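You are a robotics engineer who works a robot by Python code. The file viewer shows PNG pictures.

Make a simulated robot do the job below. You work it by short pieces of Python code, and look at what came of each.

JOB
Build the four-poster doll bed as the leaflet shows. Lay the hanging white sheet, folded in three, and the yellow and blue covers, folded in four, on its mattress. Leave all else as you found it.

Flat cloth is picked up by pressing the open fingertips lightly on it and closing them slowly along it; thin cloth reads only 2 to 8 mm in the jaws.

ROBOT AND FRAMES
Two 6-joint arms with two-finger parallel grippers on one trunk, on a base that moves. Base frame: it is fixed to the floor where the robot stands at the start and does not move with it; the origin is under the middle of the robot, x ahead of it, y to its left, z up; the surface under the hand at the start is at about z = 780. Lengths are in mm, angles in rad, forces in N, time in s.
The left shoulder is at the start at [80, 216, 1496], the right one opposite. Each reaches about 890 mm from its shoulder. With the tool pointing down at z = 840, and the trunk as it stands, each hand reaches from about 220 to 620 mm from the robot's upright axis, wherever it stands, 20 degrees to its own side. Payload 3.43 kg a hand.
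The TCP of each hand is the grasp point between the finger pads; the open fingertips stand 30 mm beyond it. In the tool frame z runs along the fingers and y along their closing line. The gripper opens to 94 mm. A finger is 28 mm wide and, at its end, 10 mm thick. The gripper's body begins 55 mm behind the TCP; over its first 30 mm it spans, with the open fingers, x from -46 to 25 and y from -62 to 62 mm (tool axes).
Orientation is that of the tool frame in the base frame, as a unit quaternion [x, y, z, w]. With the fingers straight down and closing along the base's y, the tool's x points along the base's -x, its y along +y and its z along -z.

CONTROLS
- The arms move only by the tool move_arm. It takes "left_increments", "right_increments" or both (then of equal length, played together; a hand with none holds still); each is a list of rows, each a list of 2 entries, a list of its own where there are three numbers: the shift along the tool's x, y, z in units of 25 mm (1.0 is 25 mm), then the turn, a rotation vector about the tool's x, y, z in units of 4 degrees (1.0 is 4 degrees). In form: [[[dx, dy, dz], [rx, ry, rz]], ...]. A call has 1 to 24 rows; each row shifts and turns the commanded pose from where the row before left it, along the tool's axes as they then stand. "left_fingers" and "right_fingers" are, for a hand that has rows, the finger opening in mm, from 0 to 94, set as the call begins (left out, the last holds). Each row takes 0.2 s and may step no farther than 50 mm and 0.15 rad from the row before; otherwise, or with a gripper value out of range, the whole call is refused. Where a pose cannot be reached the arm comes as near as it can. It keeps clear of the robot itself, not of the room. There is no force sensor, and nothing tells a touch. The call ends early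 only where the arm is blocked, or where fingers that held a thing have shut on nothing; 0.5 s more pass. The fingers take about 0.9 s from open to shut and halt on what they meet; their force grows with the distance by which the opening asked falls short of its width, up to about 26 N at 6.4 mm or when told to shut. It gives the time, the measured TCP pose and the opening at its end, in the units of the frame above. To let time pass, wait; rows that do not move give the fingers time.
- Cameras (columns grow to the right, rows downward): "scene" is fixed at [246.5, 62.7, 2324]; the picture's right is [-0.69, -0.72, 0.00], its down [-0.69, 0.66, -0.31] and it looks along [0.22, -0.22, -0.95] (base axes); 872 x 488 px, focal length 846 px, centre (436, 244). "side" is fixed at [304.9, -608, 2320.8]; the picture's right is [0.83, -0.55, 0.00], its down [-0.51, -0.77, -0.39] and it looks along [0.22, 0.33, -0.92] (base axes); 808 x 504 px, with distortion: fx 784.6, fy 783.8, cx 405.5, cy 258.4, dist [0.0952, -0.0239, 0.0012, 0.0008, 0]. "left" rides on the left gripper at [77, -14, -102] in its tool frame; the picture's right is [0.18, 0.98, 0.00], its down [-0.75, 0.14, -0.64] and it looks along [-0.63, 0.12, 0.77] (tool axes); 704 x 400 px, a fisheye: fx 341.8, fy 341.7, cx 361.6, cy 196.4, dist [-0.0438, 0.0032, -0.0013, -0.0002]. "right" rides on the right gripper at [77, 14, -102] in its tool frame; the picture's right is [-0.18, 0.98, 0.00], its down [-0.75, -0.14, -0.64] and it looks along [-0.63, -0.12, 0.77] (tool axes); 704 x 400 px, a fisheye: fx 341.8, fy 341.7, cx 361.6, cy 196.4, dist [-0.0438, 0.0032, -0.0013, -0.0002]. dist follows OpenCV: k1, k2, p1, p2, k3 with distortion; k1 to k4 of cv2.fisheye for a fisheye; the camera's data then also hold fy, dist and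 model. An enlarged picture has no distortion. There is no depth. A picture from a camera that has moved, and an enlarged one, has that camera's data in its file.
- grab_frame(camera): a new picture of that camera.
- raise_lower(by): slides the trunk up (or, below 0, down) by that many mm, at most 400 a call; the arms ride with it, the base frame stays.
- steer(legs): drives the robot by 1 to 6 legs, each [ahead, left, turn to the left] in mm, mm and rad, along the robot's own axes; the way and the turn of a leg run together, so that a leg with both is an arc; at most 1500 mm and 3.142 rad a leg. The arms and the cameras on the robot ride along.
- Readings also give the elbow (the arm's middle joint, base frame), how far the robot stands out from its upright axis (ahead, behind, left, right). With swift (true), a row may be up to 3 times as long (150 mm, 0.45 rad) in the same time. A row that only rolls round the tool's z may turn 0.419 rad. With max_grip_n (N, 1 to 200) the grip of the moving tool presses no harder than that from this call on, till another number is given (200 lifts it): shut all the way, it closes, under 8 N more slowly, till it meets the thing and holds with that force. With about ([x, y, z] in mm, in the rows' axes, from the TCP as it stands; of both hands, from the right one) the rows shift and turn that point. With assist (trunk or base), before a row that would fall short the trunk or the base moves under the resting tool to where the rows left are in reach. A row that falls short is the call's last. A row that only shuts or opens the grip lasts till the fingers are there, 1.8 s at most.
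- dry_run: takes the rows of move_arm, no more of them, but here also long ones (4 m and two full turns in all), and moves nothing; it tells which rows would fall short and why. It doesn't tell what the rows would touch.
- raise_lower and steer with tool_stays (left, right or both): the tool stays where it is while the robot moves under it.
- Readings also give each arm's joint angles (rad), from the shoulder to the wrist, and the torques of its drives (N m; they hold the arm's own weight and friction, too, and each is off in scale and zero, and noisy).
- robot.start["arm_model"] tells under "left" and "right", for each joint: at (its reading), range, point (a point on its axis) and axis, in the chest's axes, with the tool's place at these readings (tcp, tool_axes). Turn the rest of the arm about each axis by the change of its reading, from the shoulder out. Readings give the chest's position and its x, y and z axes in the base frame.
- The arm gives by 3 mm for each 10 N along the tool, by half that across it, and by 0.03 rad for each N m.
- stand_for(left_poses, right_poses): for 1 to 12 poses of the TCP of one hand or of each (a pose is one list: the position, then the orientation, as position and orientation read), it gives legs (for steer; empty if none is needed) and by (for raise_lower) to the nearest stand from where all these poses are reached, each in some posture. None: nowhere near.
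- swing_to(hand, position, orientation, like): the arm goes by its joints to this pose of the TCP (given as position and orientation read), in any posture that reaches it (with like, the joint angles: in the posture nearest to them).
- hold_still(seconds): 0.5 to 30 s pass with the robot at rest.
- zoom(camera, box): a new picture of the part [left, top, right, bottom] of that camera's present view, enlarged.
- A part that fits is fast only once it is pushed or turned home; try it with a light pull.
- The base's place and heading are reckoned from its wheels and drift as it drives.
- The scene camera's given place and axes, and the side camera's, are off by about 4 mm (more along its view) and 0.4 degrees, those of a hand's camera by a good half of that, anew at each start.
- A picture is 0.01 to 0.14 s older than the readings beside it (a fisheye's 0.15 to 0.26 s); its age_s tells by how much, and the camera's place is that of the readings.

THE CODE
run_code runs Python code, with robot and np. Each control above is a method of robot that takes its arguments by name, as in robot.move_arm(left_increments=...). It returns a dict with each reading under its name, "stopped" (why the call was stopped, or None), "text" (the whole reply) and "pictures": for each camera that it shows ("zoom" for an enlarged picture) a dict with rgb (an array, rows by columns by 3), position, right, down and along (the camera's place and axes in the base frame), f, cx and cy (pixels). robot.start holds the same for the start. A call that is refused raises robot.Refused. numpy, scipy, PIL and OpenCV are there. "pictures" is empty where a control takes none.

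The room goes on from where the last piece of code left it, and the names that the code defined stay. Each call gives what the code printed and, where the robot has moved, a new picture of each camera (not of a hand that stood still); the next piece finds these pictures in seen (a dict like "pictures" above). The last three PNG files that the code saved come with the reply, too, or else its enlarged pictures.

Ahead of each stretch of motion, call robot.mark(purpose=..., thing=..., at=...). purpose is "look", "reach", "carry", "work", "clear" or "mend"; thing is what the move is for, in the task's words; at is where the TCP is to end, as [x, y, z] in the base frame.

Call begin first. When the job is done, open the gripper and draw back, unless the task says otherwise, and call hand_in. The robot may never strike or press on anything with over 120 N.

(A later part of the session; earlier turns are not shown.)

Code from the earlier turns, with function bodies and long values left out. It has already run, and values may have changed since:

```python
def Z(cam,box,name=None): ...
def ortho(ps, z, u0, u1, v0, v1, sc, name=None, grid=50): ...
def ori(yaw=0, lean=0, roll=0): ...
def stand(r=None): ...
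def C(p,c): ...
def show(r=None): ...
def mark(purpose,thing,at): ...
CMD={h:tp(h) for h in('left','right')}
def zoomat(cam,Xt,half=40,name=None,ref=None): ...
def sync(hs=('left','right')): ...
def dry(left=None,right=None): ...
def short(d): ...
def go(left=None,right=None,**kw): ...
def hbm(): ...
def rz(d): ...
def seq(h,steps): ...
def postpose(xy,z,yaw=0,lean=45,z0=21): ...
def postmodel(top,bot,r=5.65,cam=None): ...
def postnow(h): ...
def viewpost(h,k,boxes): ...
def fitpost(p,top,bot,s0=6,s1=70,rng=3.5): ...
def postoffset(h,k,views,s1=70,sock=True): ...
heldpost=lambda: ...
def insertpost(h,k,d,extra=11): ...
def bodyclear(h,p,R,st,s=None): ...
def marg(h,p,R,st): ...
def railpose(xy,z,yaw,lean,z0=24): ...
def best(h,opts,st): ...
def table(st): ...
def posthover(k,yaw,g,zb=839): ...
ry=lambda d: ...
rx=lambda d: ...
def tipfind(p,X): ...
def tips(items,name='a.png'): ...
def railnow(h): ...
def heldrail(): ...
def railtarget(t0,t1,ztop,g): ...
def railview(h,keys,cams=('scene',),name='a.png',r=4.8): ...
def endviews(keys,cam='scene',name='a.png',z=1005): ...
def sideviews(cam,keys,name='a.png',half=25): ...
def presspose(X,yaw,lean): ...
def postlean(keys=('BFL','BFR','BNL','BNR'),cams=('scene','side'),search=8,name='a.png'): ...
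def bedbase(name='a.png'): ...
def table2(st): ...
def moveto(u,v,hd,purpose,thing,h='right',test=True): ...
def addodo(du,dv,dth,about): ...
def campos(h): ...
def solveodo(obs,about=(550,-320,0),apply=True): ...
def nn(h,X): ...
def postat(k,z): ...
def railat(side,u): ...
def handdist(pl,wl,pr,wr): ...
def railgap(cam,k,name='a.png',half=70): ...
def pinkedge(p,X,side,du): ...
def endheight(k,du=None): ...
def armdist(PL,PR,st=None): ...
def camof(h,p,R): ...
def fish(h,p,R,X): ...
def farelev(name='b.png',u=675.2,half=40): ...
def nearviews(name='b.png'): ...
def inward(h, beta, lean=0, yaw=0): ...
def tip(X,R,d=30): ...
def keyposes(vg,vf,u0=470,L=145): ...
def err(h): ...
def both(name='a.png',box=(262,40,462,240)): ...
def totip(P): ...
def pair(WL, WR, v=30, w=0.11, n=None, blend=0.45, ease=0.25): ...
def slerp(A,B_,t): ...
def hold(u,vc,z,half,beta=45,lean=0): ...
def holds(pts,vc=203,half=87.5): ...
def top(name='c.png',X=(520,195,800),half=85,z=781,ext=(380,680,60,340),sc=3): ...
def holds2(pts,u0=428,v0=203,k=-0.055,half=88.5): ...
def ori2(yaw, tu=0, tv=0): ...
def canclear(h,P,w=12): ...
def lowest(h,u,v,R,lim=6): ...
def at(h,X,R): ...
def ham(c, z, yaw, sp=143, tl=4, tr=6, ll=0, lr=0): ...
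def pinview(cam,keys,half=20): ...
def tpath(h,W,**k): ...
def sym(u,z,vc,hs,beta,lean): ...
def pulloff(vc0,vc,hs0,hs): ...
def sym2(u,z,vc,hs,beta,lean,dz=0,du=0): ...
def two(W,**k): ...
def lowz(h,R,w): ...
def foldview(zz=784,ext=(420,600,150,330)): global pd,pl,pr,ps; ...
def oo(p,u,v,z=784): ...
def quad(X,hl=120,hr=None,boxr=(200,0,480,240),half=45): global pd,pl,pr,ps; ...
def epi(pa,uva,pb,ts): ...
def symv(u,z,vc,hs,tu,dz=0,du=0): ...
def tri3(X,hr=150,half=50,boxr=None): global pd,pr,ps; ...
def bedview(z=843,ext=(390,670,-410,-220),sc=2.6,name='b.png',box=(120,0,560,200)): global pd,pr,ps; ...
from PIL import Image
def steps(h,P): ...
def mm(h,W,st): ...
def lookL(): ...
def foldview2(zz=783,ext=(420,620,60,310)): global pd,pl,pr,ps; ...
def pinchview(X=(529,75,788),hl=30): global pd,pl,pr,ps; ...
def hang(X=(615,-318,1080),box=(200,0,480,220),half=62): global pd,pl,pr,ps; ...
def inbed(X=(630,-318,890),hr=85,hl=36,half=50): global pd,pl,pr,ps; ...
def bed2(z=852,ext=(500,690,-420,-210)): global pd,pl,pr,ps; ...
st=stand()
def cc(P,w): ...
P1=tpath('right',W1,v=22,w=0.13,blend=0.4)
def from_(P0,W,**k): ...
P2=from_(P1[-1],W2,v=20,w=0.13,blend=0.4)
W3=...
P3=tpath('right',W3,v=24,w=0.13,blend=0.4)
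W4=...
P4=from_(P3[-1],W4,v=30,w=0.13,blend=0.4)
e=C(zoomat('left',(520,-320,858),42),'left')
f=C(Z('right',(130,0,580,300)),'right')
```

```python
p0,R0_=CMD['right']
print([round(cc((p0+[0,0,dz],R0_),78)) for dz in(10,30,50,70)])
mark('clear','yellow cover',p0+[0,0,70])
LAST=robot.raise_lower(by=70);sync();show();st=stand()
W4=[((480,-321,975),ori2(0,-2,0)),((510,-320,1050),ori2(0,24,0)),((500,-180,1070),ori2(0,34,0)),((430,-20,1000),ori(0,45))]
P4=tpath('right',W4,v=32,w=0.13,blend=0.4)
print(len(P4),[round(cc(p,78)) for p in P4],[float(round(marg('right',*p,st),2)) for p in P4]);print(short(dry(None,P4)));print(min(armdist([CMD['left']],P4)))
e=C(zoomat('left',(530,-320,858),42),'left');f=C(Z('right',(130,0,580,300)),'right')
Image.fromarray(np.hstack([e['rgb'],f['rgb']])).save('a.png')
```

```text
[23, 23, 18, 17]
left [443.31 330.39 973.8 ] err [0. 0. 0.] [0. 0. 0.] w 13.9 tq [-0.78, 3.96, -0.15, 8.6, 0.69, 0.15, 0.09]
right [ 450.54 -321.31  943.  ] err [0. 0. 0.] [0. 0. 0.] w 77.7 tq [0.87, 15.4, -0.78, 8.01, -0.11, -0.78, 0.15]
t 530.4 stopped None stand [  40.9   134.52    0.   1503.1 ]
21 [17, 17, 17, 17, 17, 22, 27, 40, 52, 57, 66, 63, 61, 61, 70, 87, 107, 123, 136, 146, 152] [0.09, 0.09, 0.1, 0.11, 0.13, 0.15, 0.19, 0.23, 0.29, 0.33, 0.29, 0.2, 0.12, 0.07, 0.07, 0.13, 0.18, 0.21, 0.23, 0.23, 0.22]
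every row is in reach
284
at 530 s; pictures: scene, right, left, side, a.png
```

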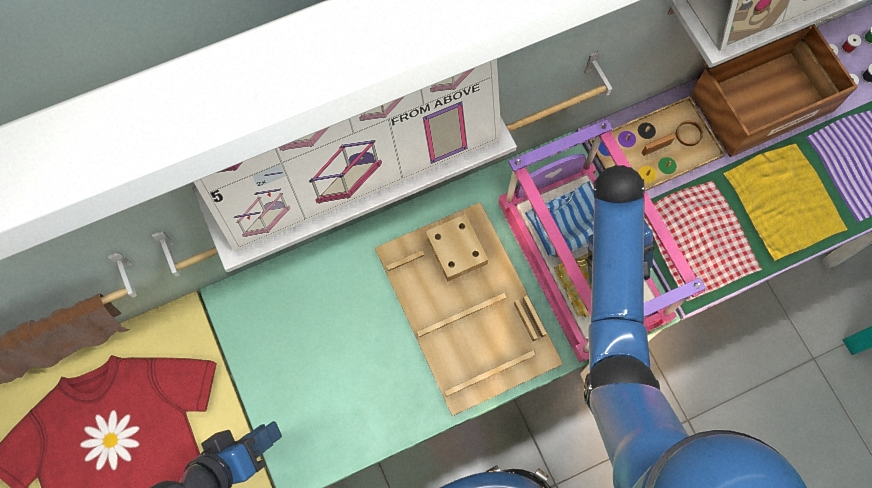

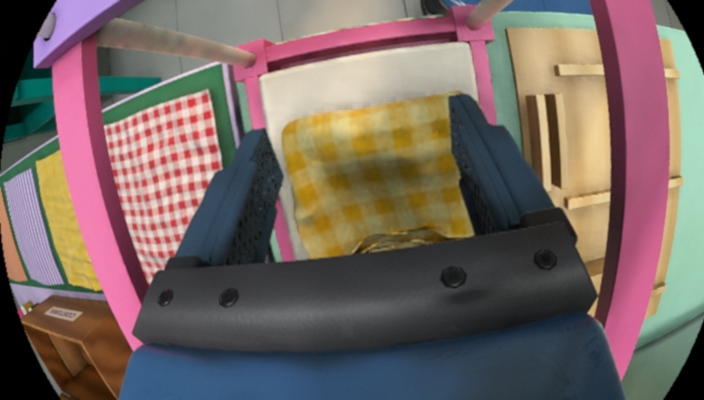

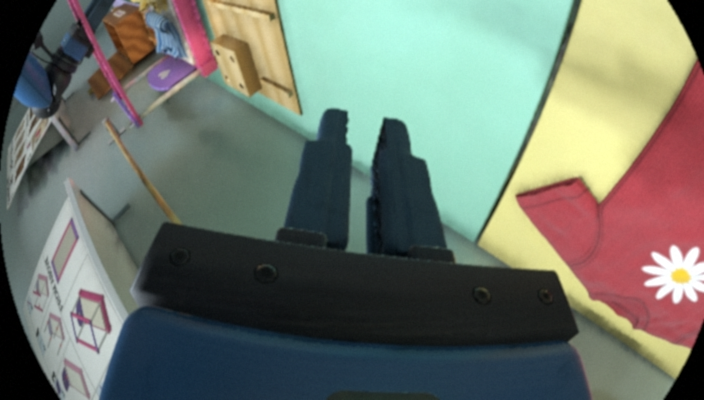

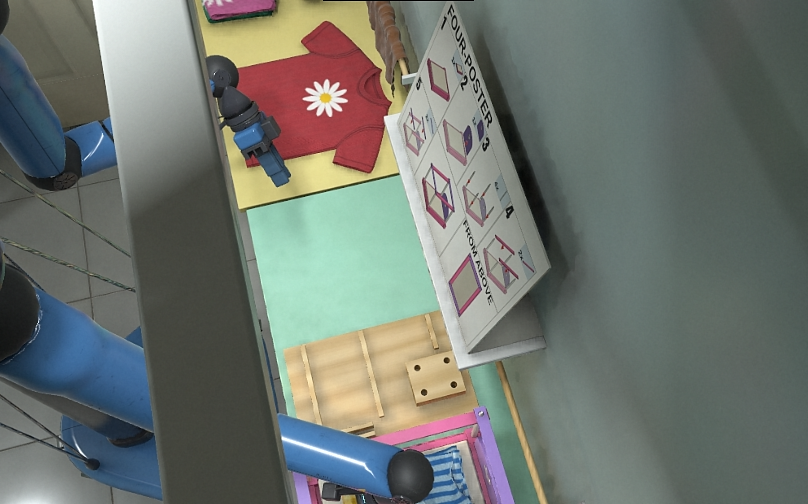

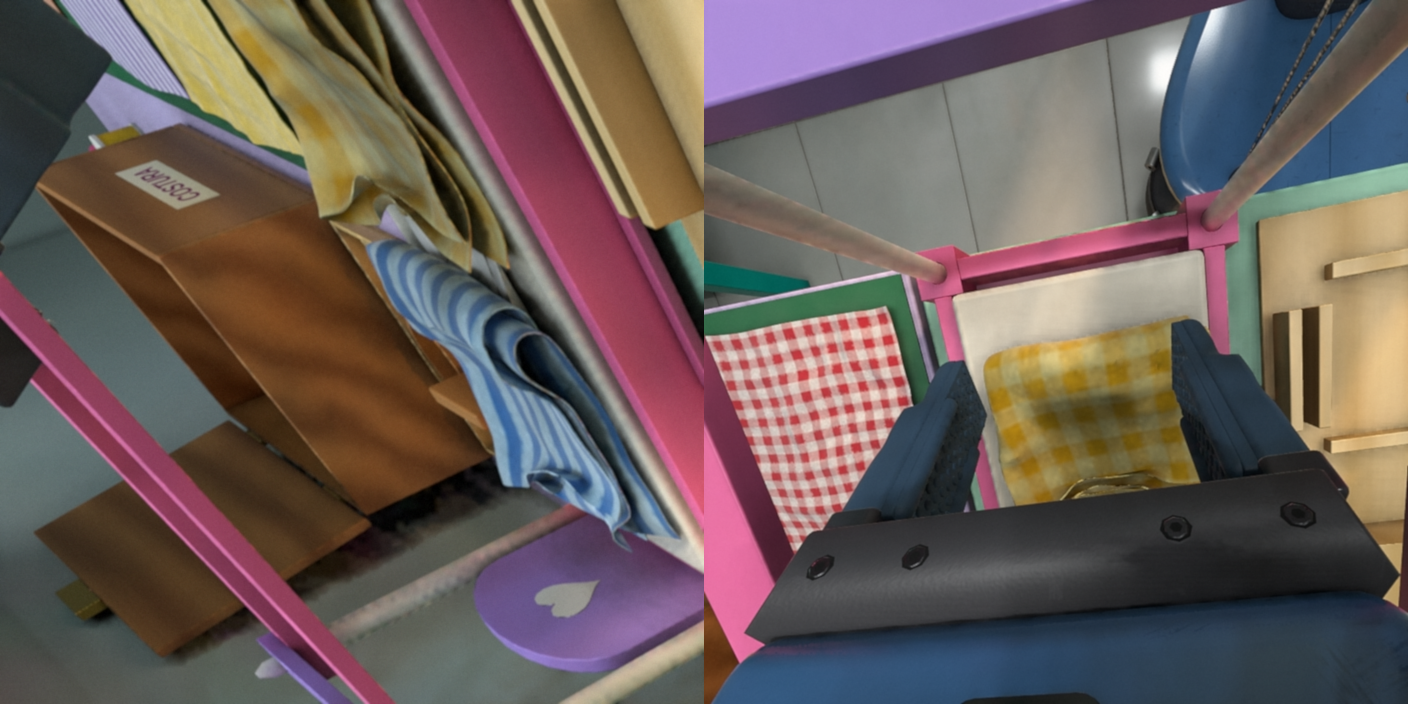

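```python
mark('clear','yellow cover',P4[-1][0])
r=go([CMD['left']]*len(P4),P4,lf=78)
a=zoomat('scene',(530,-316,880),80);b=zoomat('side',(530,-290,880),70);c=zoomat('right',(530,-316,880),120)
W=Image.new('RGB',(1720,1220))
W.paste(Image.fromarray(a['rgb']),(0,0));W.paste(Image.fromarray(b['rgb']),(880,0));W.paste(Image.fromarray(c['rgb']),(0,510));W.paste(Image.fromarray(zoomat('left',(530,-316,900),60)['rgb']),(880,510));W.save('a.png')
```

```text
left [443.15 329.91 974.5 ] err [-0.16 -0.47  0.7 ] [-0.02 -0.07  0.14] w 77.9 tq [-1.04, 4.01, -0.35, 8.29, 0.7, 0.23, -0.01]
right [ 408.91  -20.02 1022.1 ] err [ 0.12 -0.02  0.89] [-0.21  0.05 -0.23] w 77.7 tq [1.35, -2.43, -0.66, 9.41, -0.04, 0.65, 0.15]
t 534.9 stopped None stand [  40.81  134.49    0.   1503.  ]
at 535 s; pictures: scene, right, left, side, a.png
```

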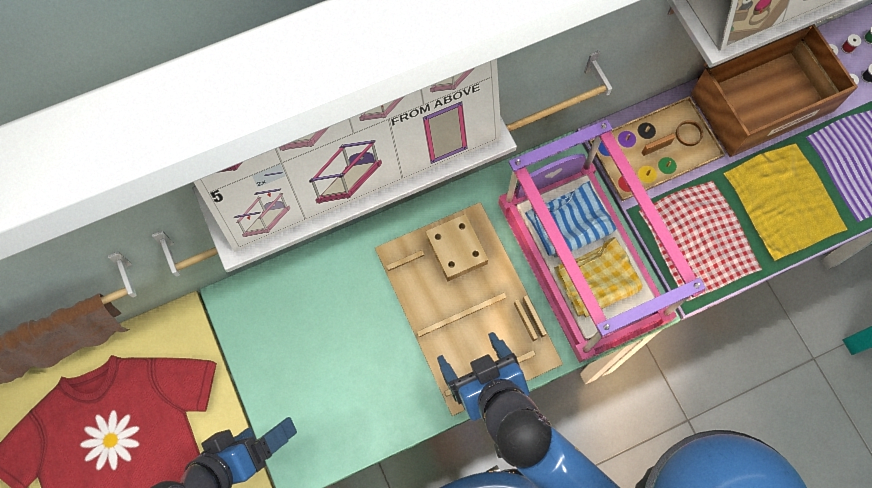

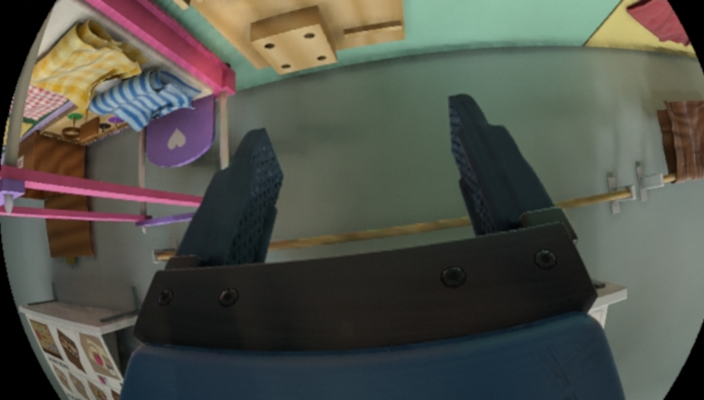

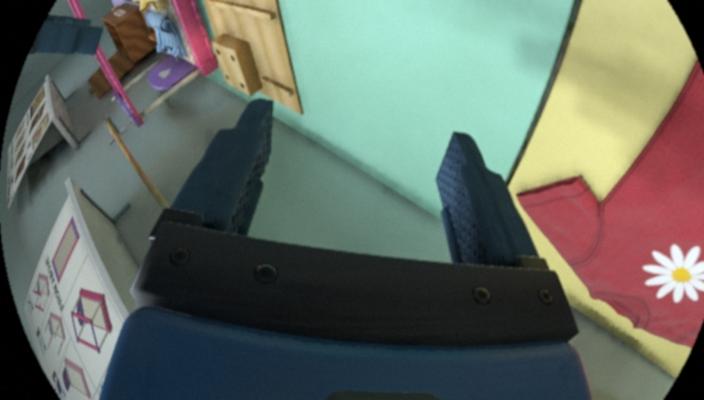

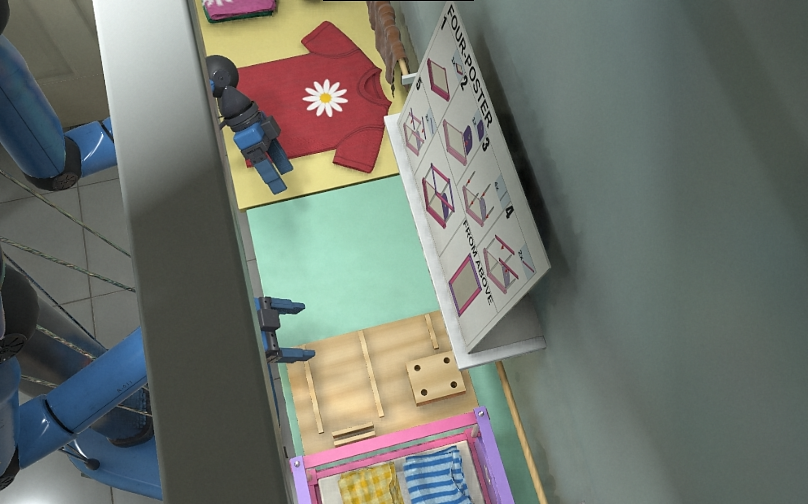

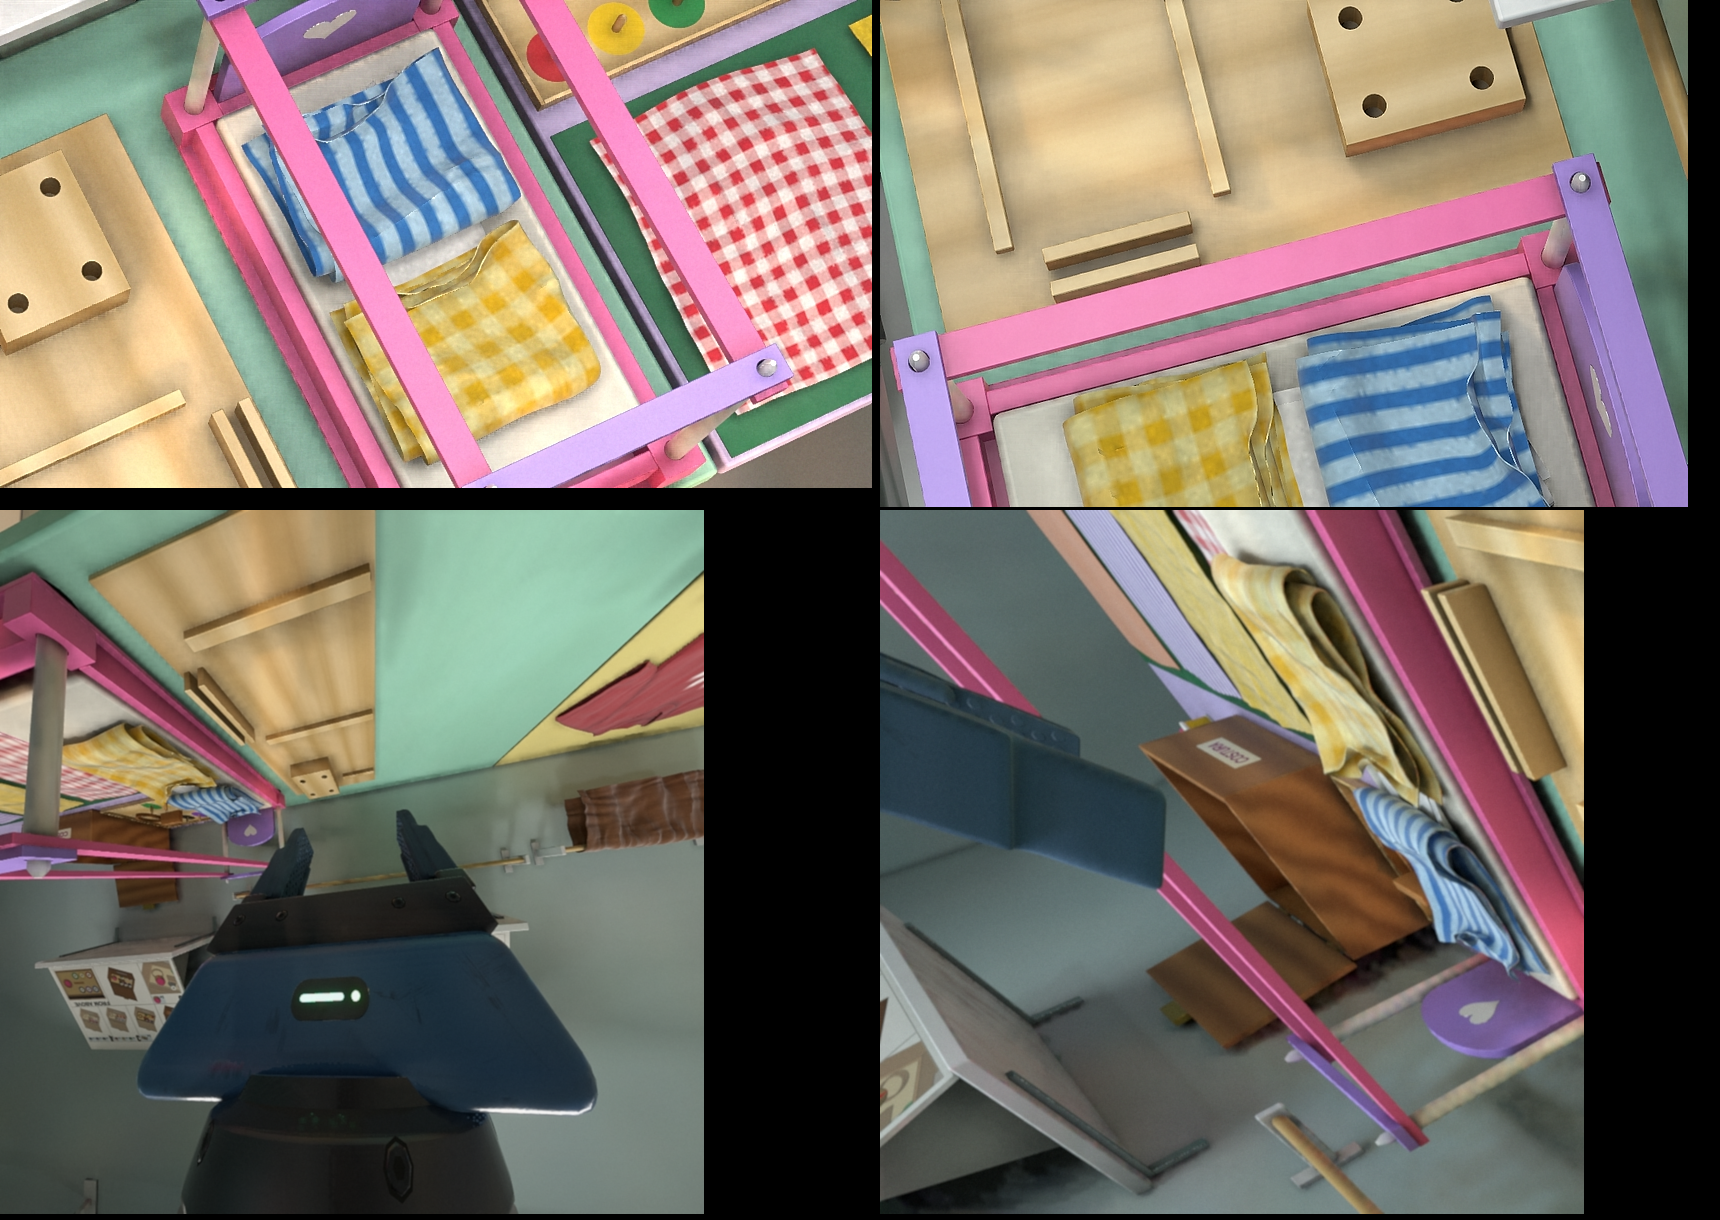

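```python
s0=robot.start['pictures']
n1=robot.grab_frame(camera='scene')['pictures']['scene']['rgb'];n2=robot.grab_frame(camera='side')['pictures']['side']['rgb']
W=Image.new('RGB',(1750,1000))
W.paste(Image.fromarray(s0['scene']['rgb']),(0,0));W.paste(Image.fromarray(n1),(876,0));W.paste(Image.fromarray(s0['side']['rgb']),(0,492));W.paste(Image.fromarray(n2),(876,492));W.save('a.png')
ims,_=pinview('scene',['BFL','BFR','BNL','BNR'],12)
l=Z('scene',(190,60,510,250))['rgb'];ps=C(zoomat('scene',(530,-316,850),80),'scene')
o=ortho([ps],852,380,690,-420,-210,2.4,None,20)
W=Image.new('RGB',(1750,1300))
for i,im in enumerate(ims): W.paste(Image.fromarray(im).resize((436,244)),(437*i,0))
W.paste(Image.fromarray(l),(0,260));W.paste(Image.fromarray(o),(900,260));W.paste(Image.fromarray(Z('side',(385,0,560,360))['rgb']),(0,780));W.save('b.png')
```

```text
scene BFL [444.77 258.63] (488, 872, 3)
scene BFR [440.76 253.1 ] (488, 872, 3)
scene BNL [440.36 247.04] (488, 872, 3)
scene BNR [444.63 258.  ] (488, 872, 3)
at 535 s; pictures: a.png, b.png
```

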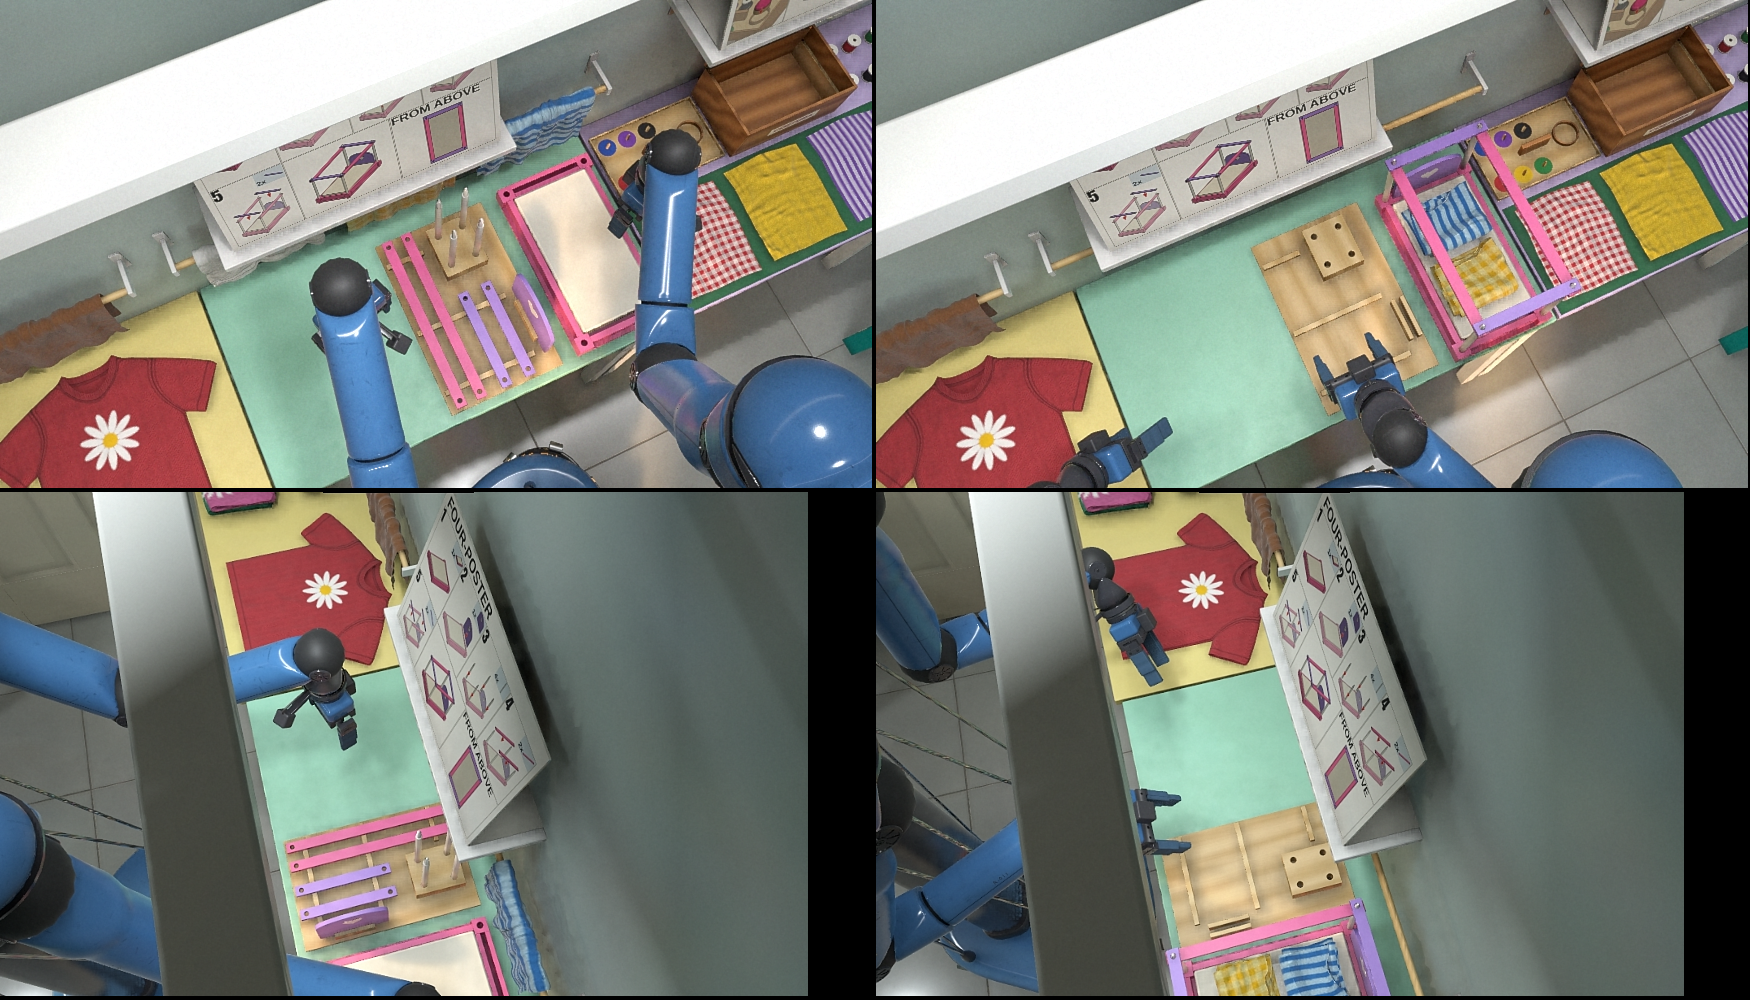

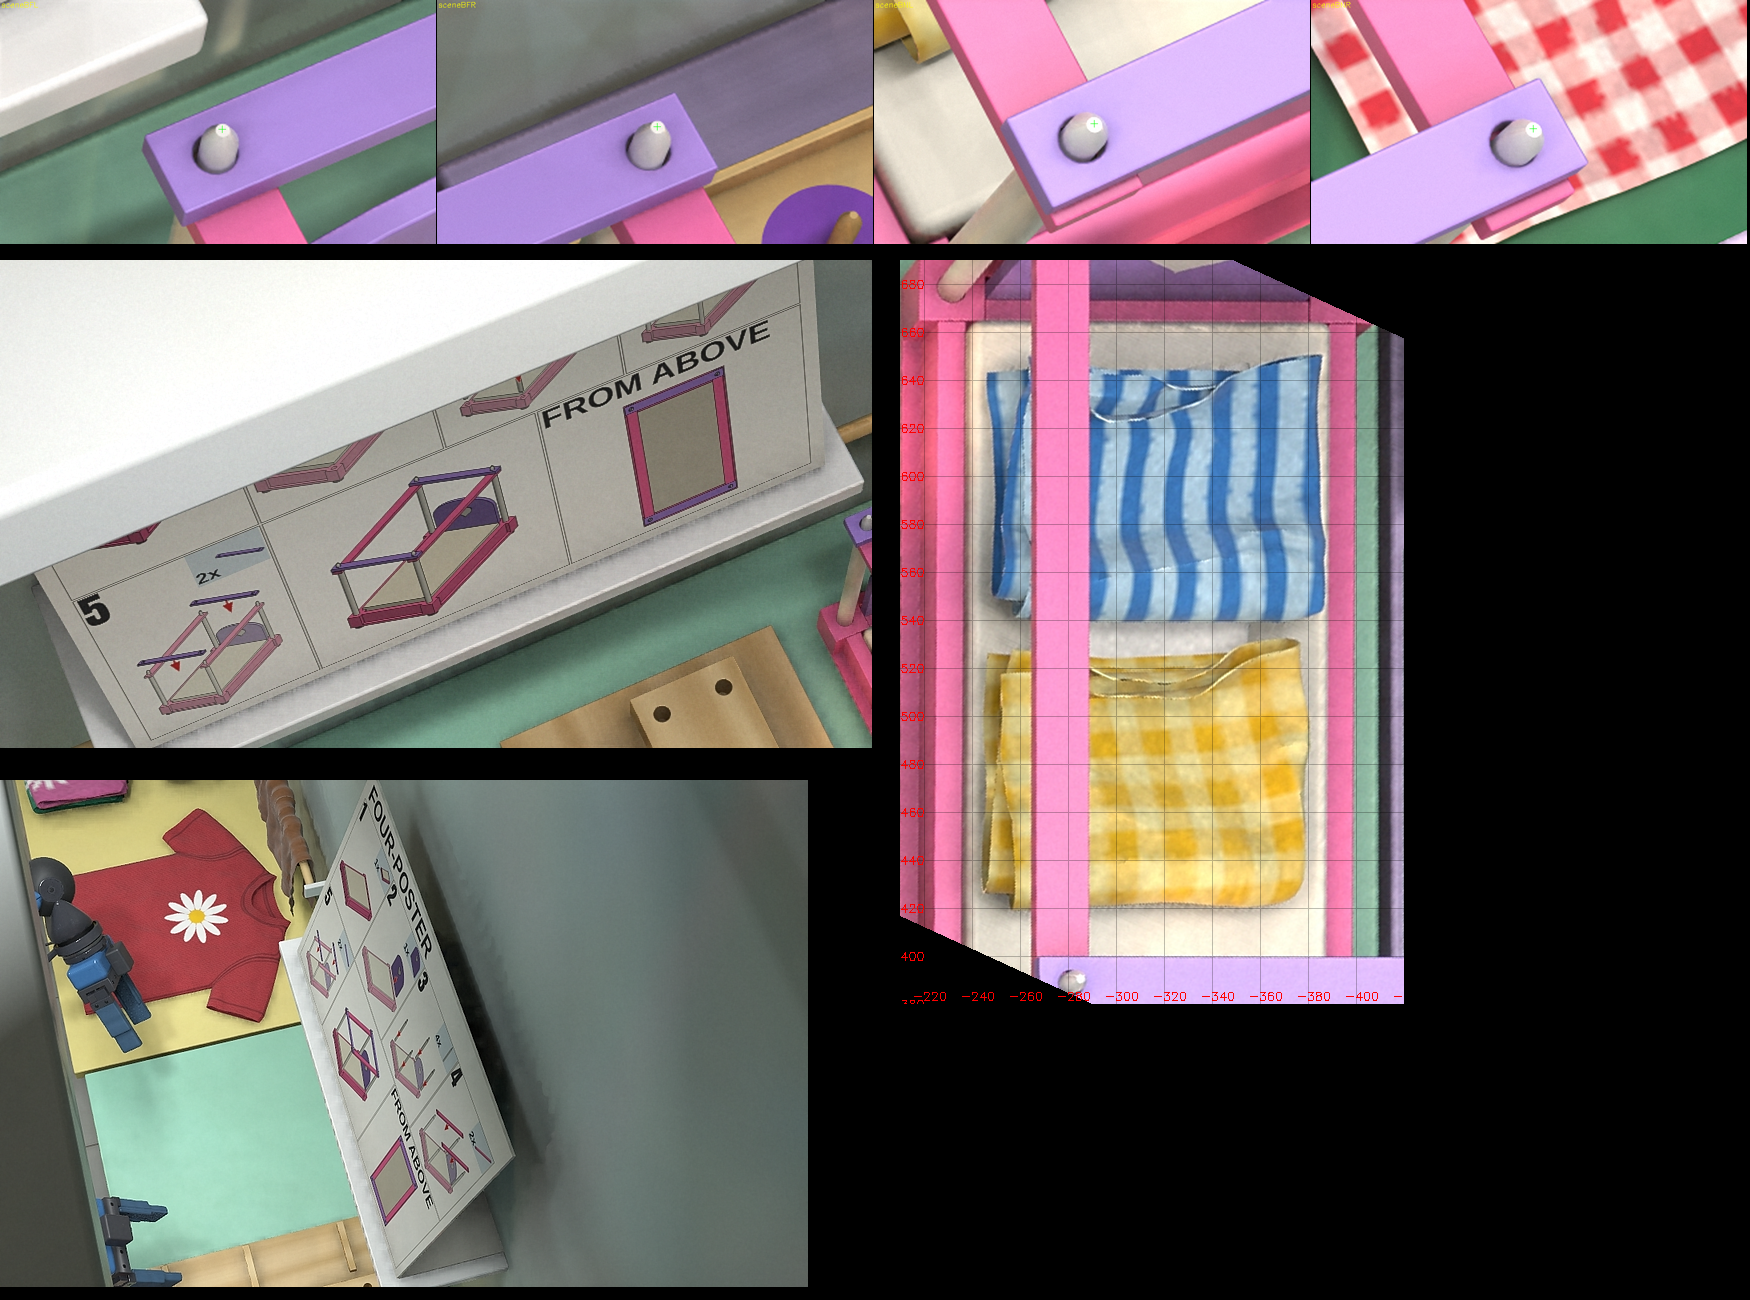

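Request:
hand_in()

```text
Handed in.
```

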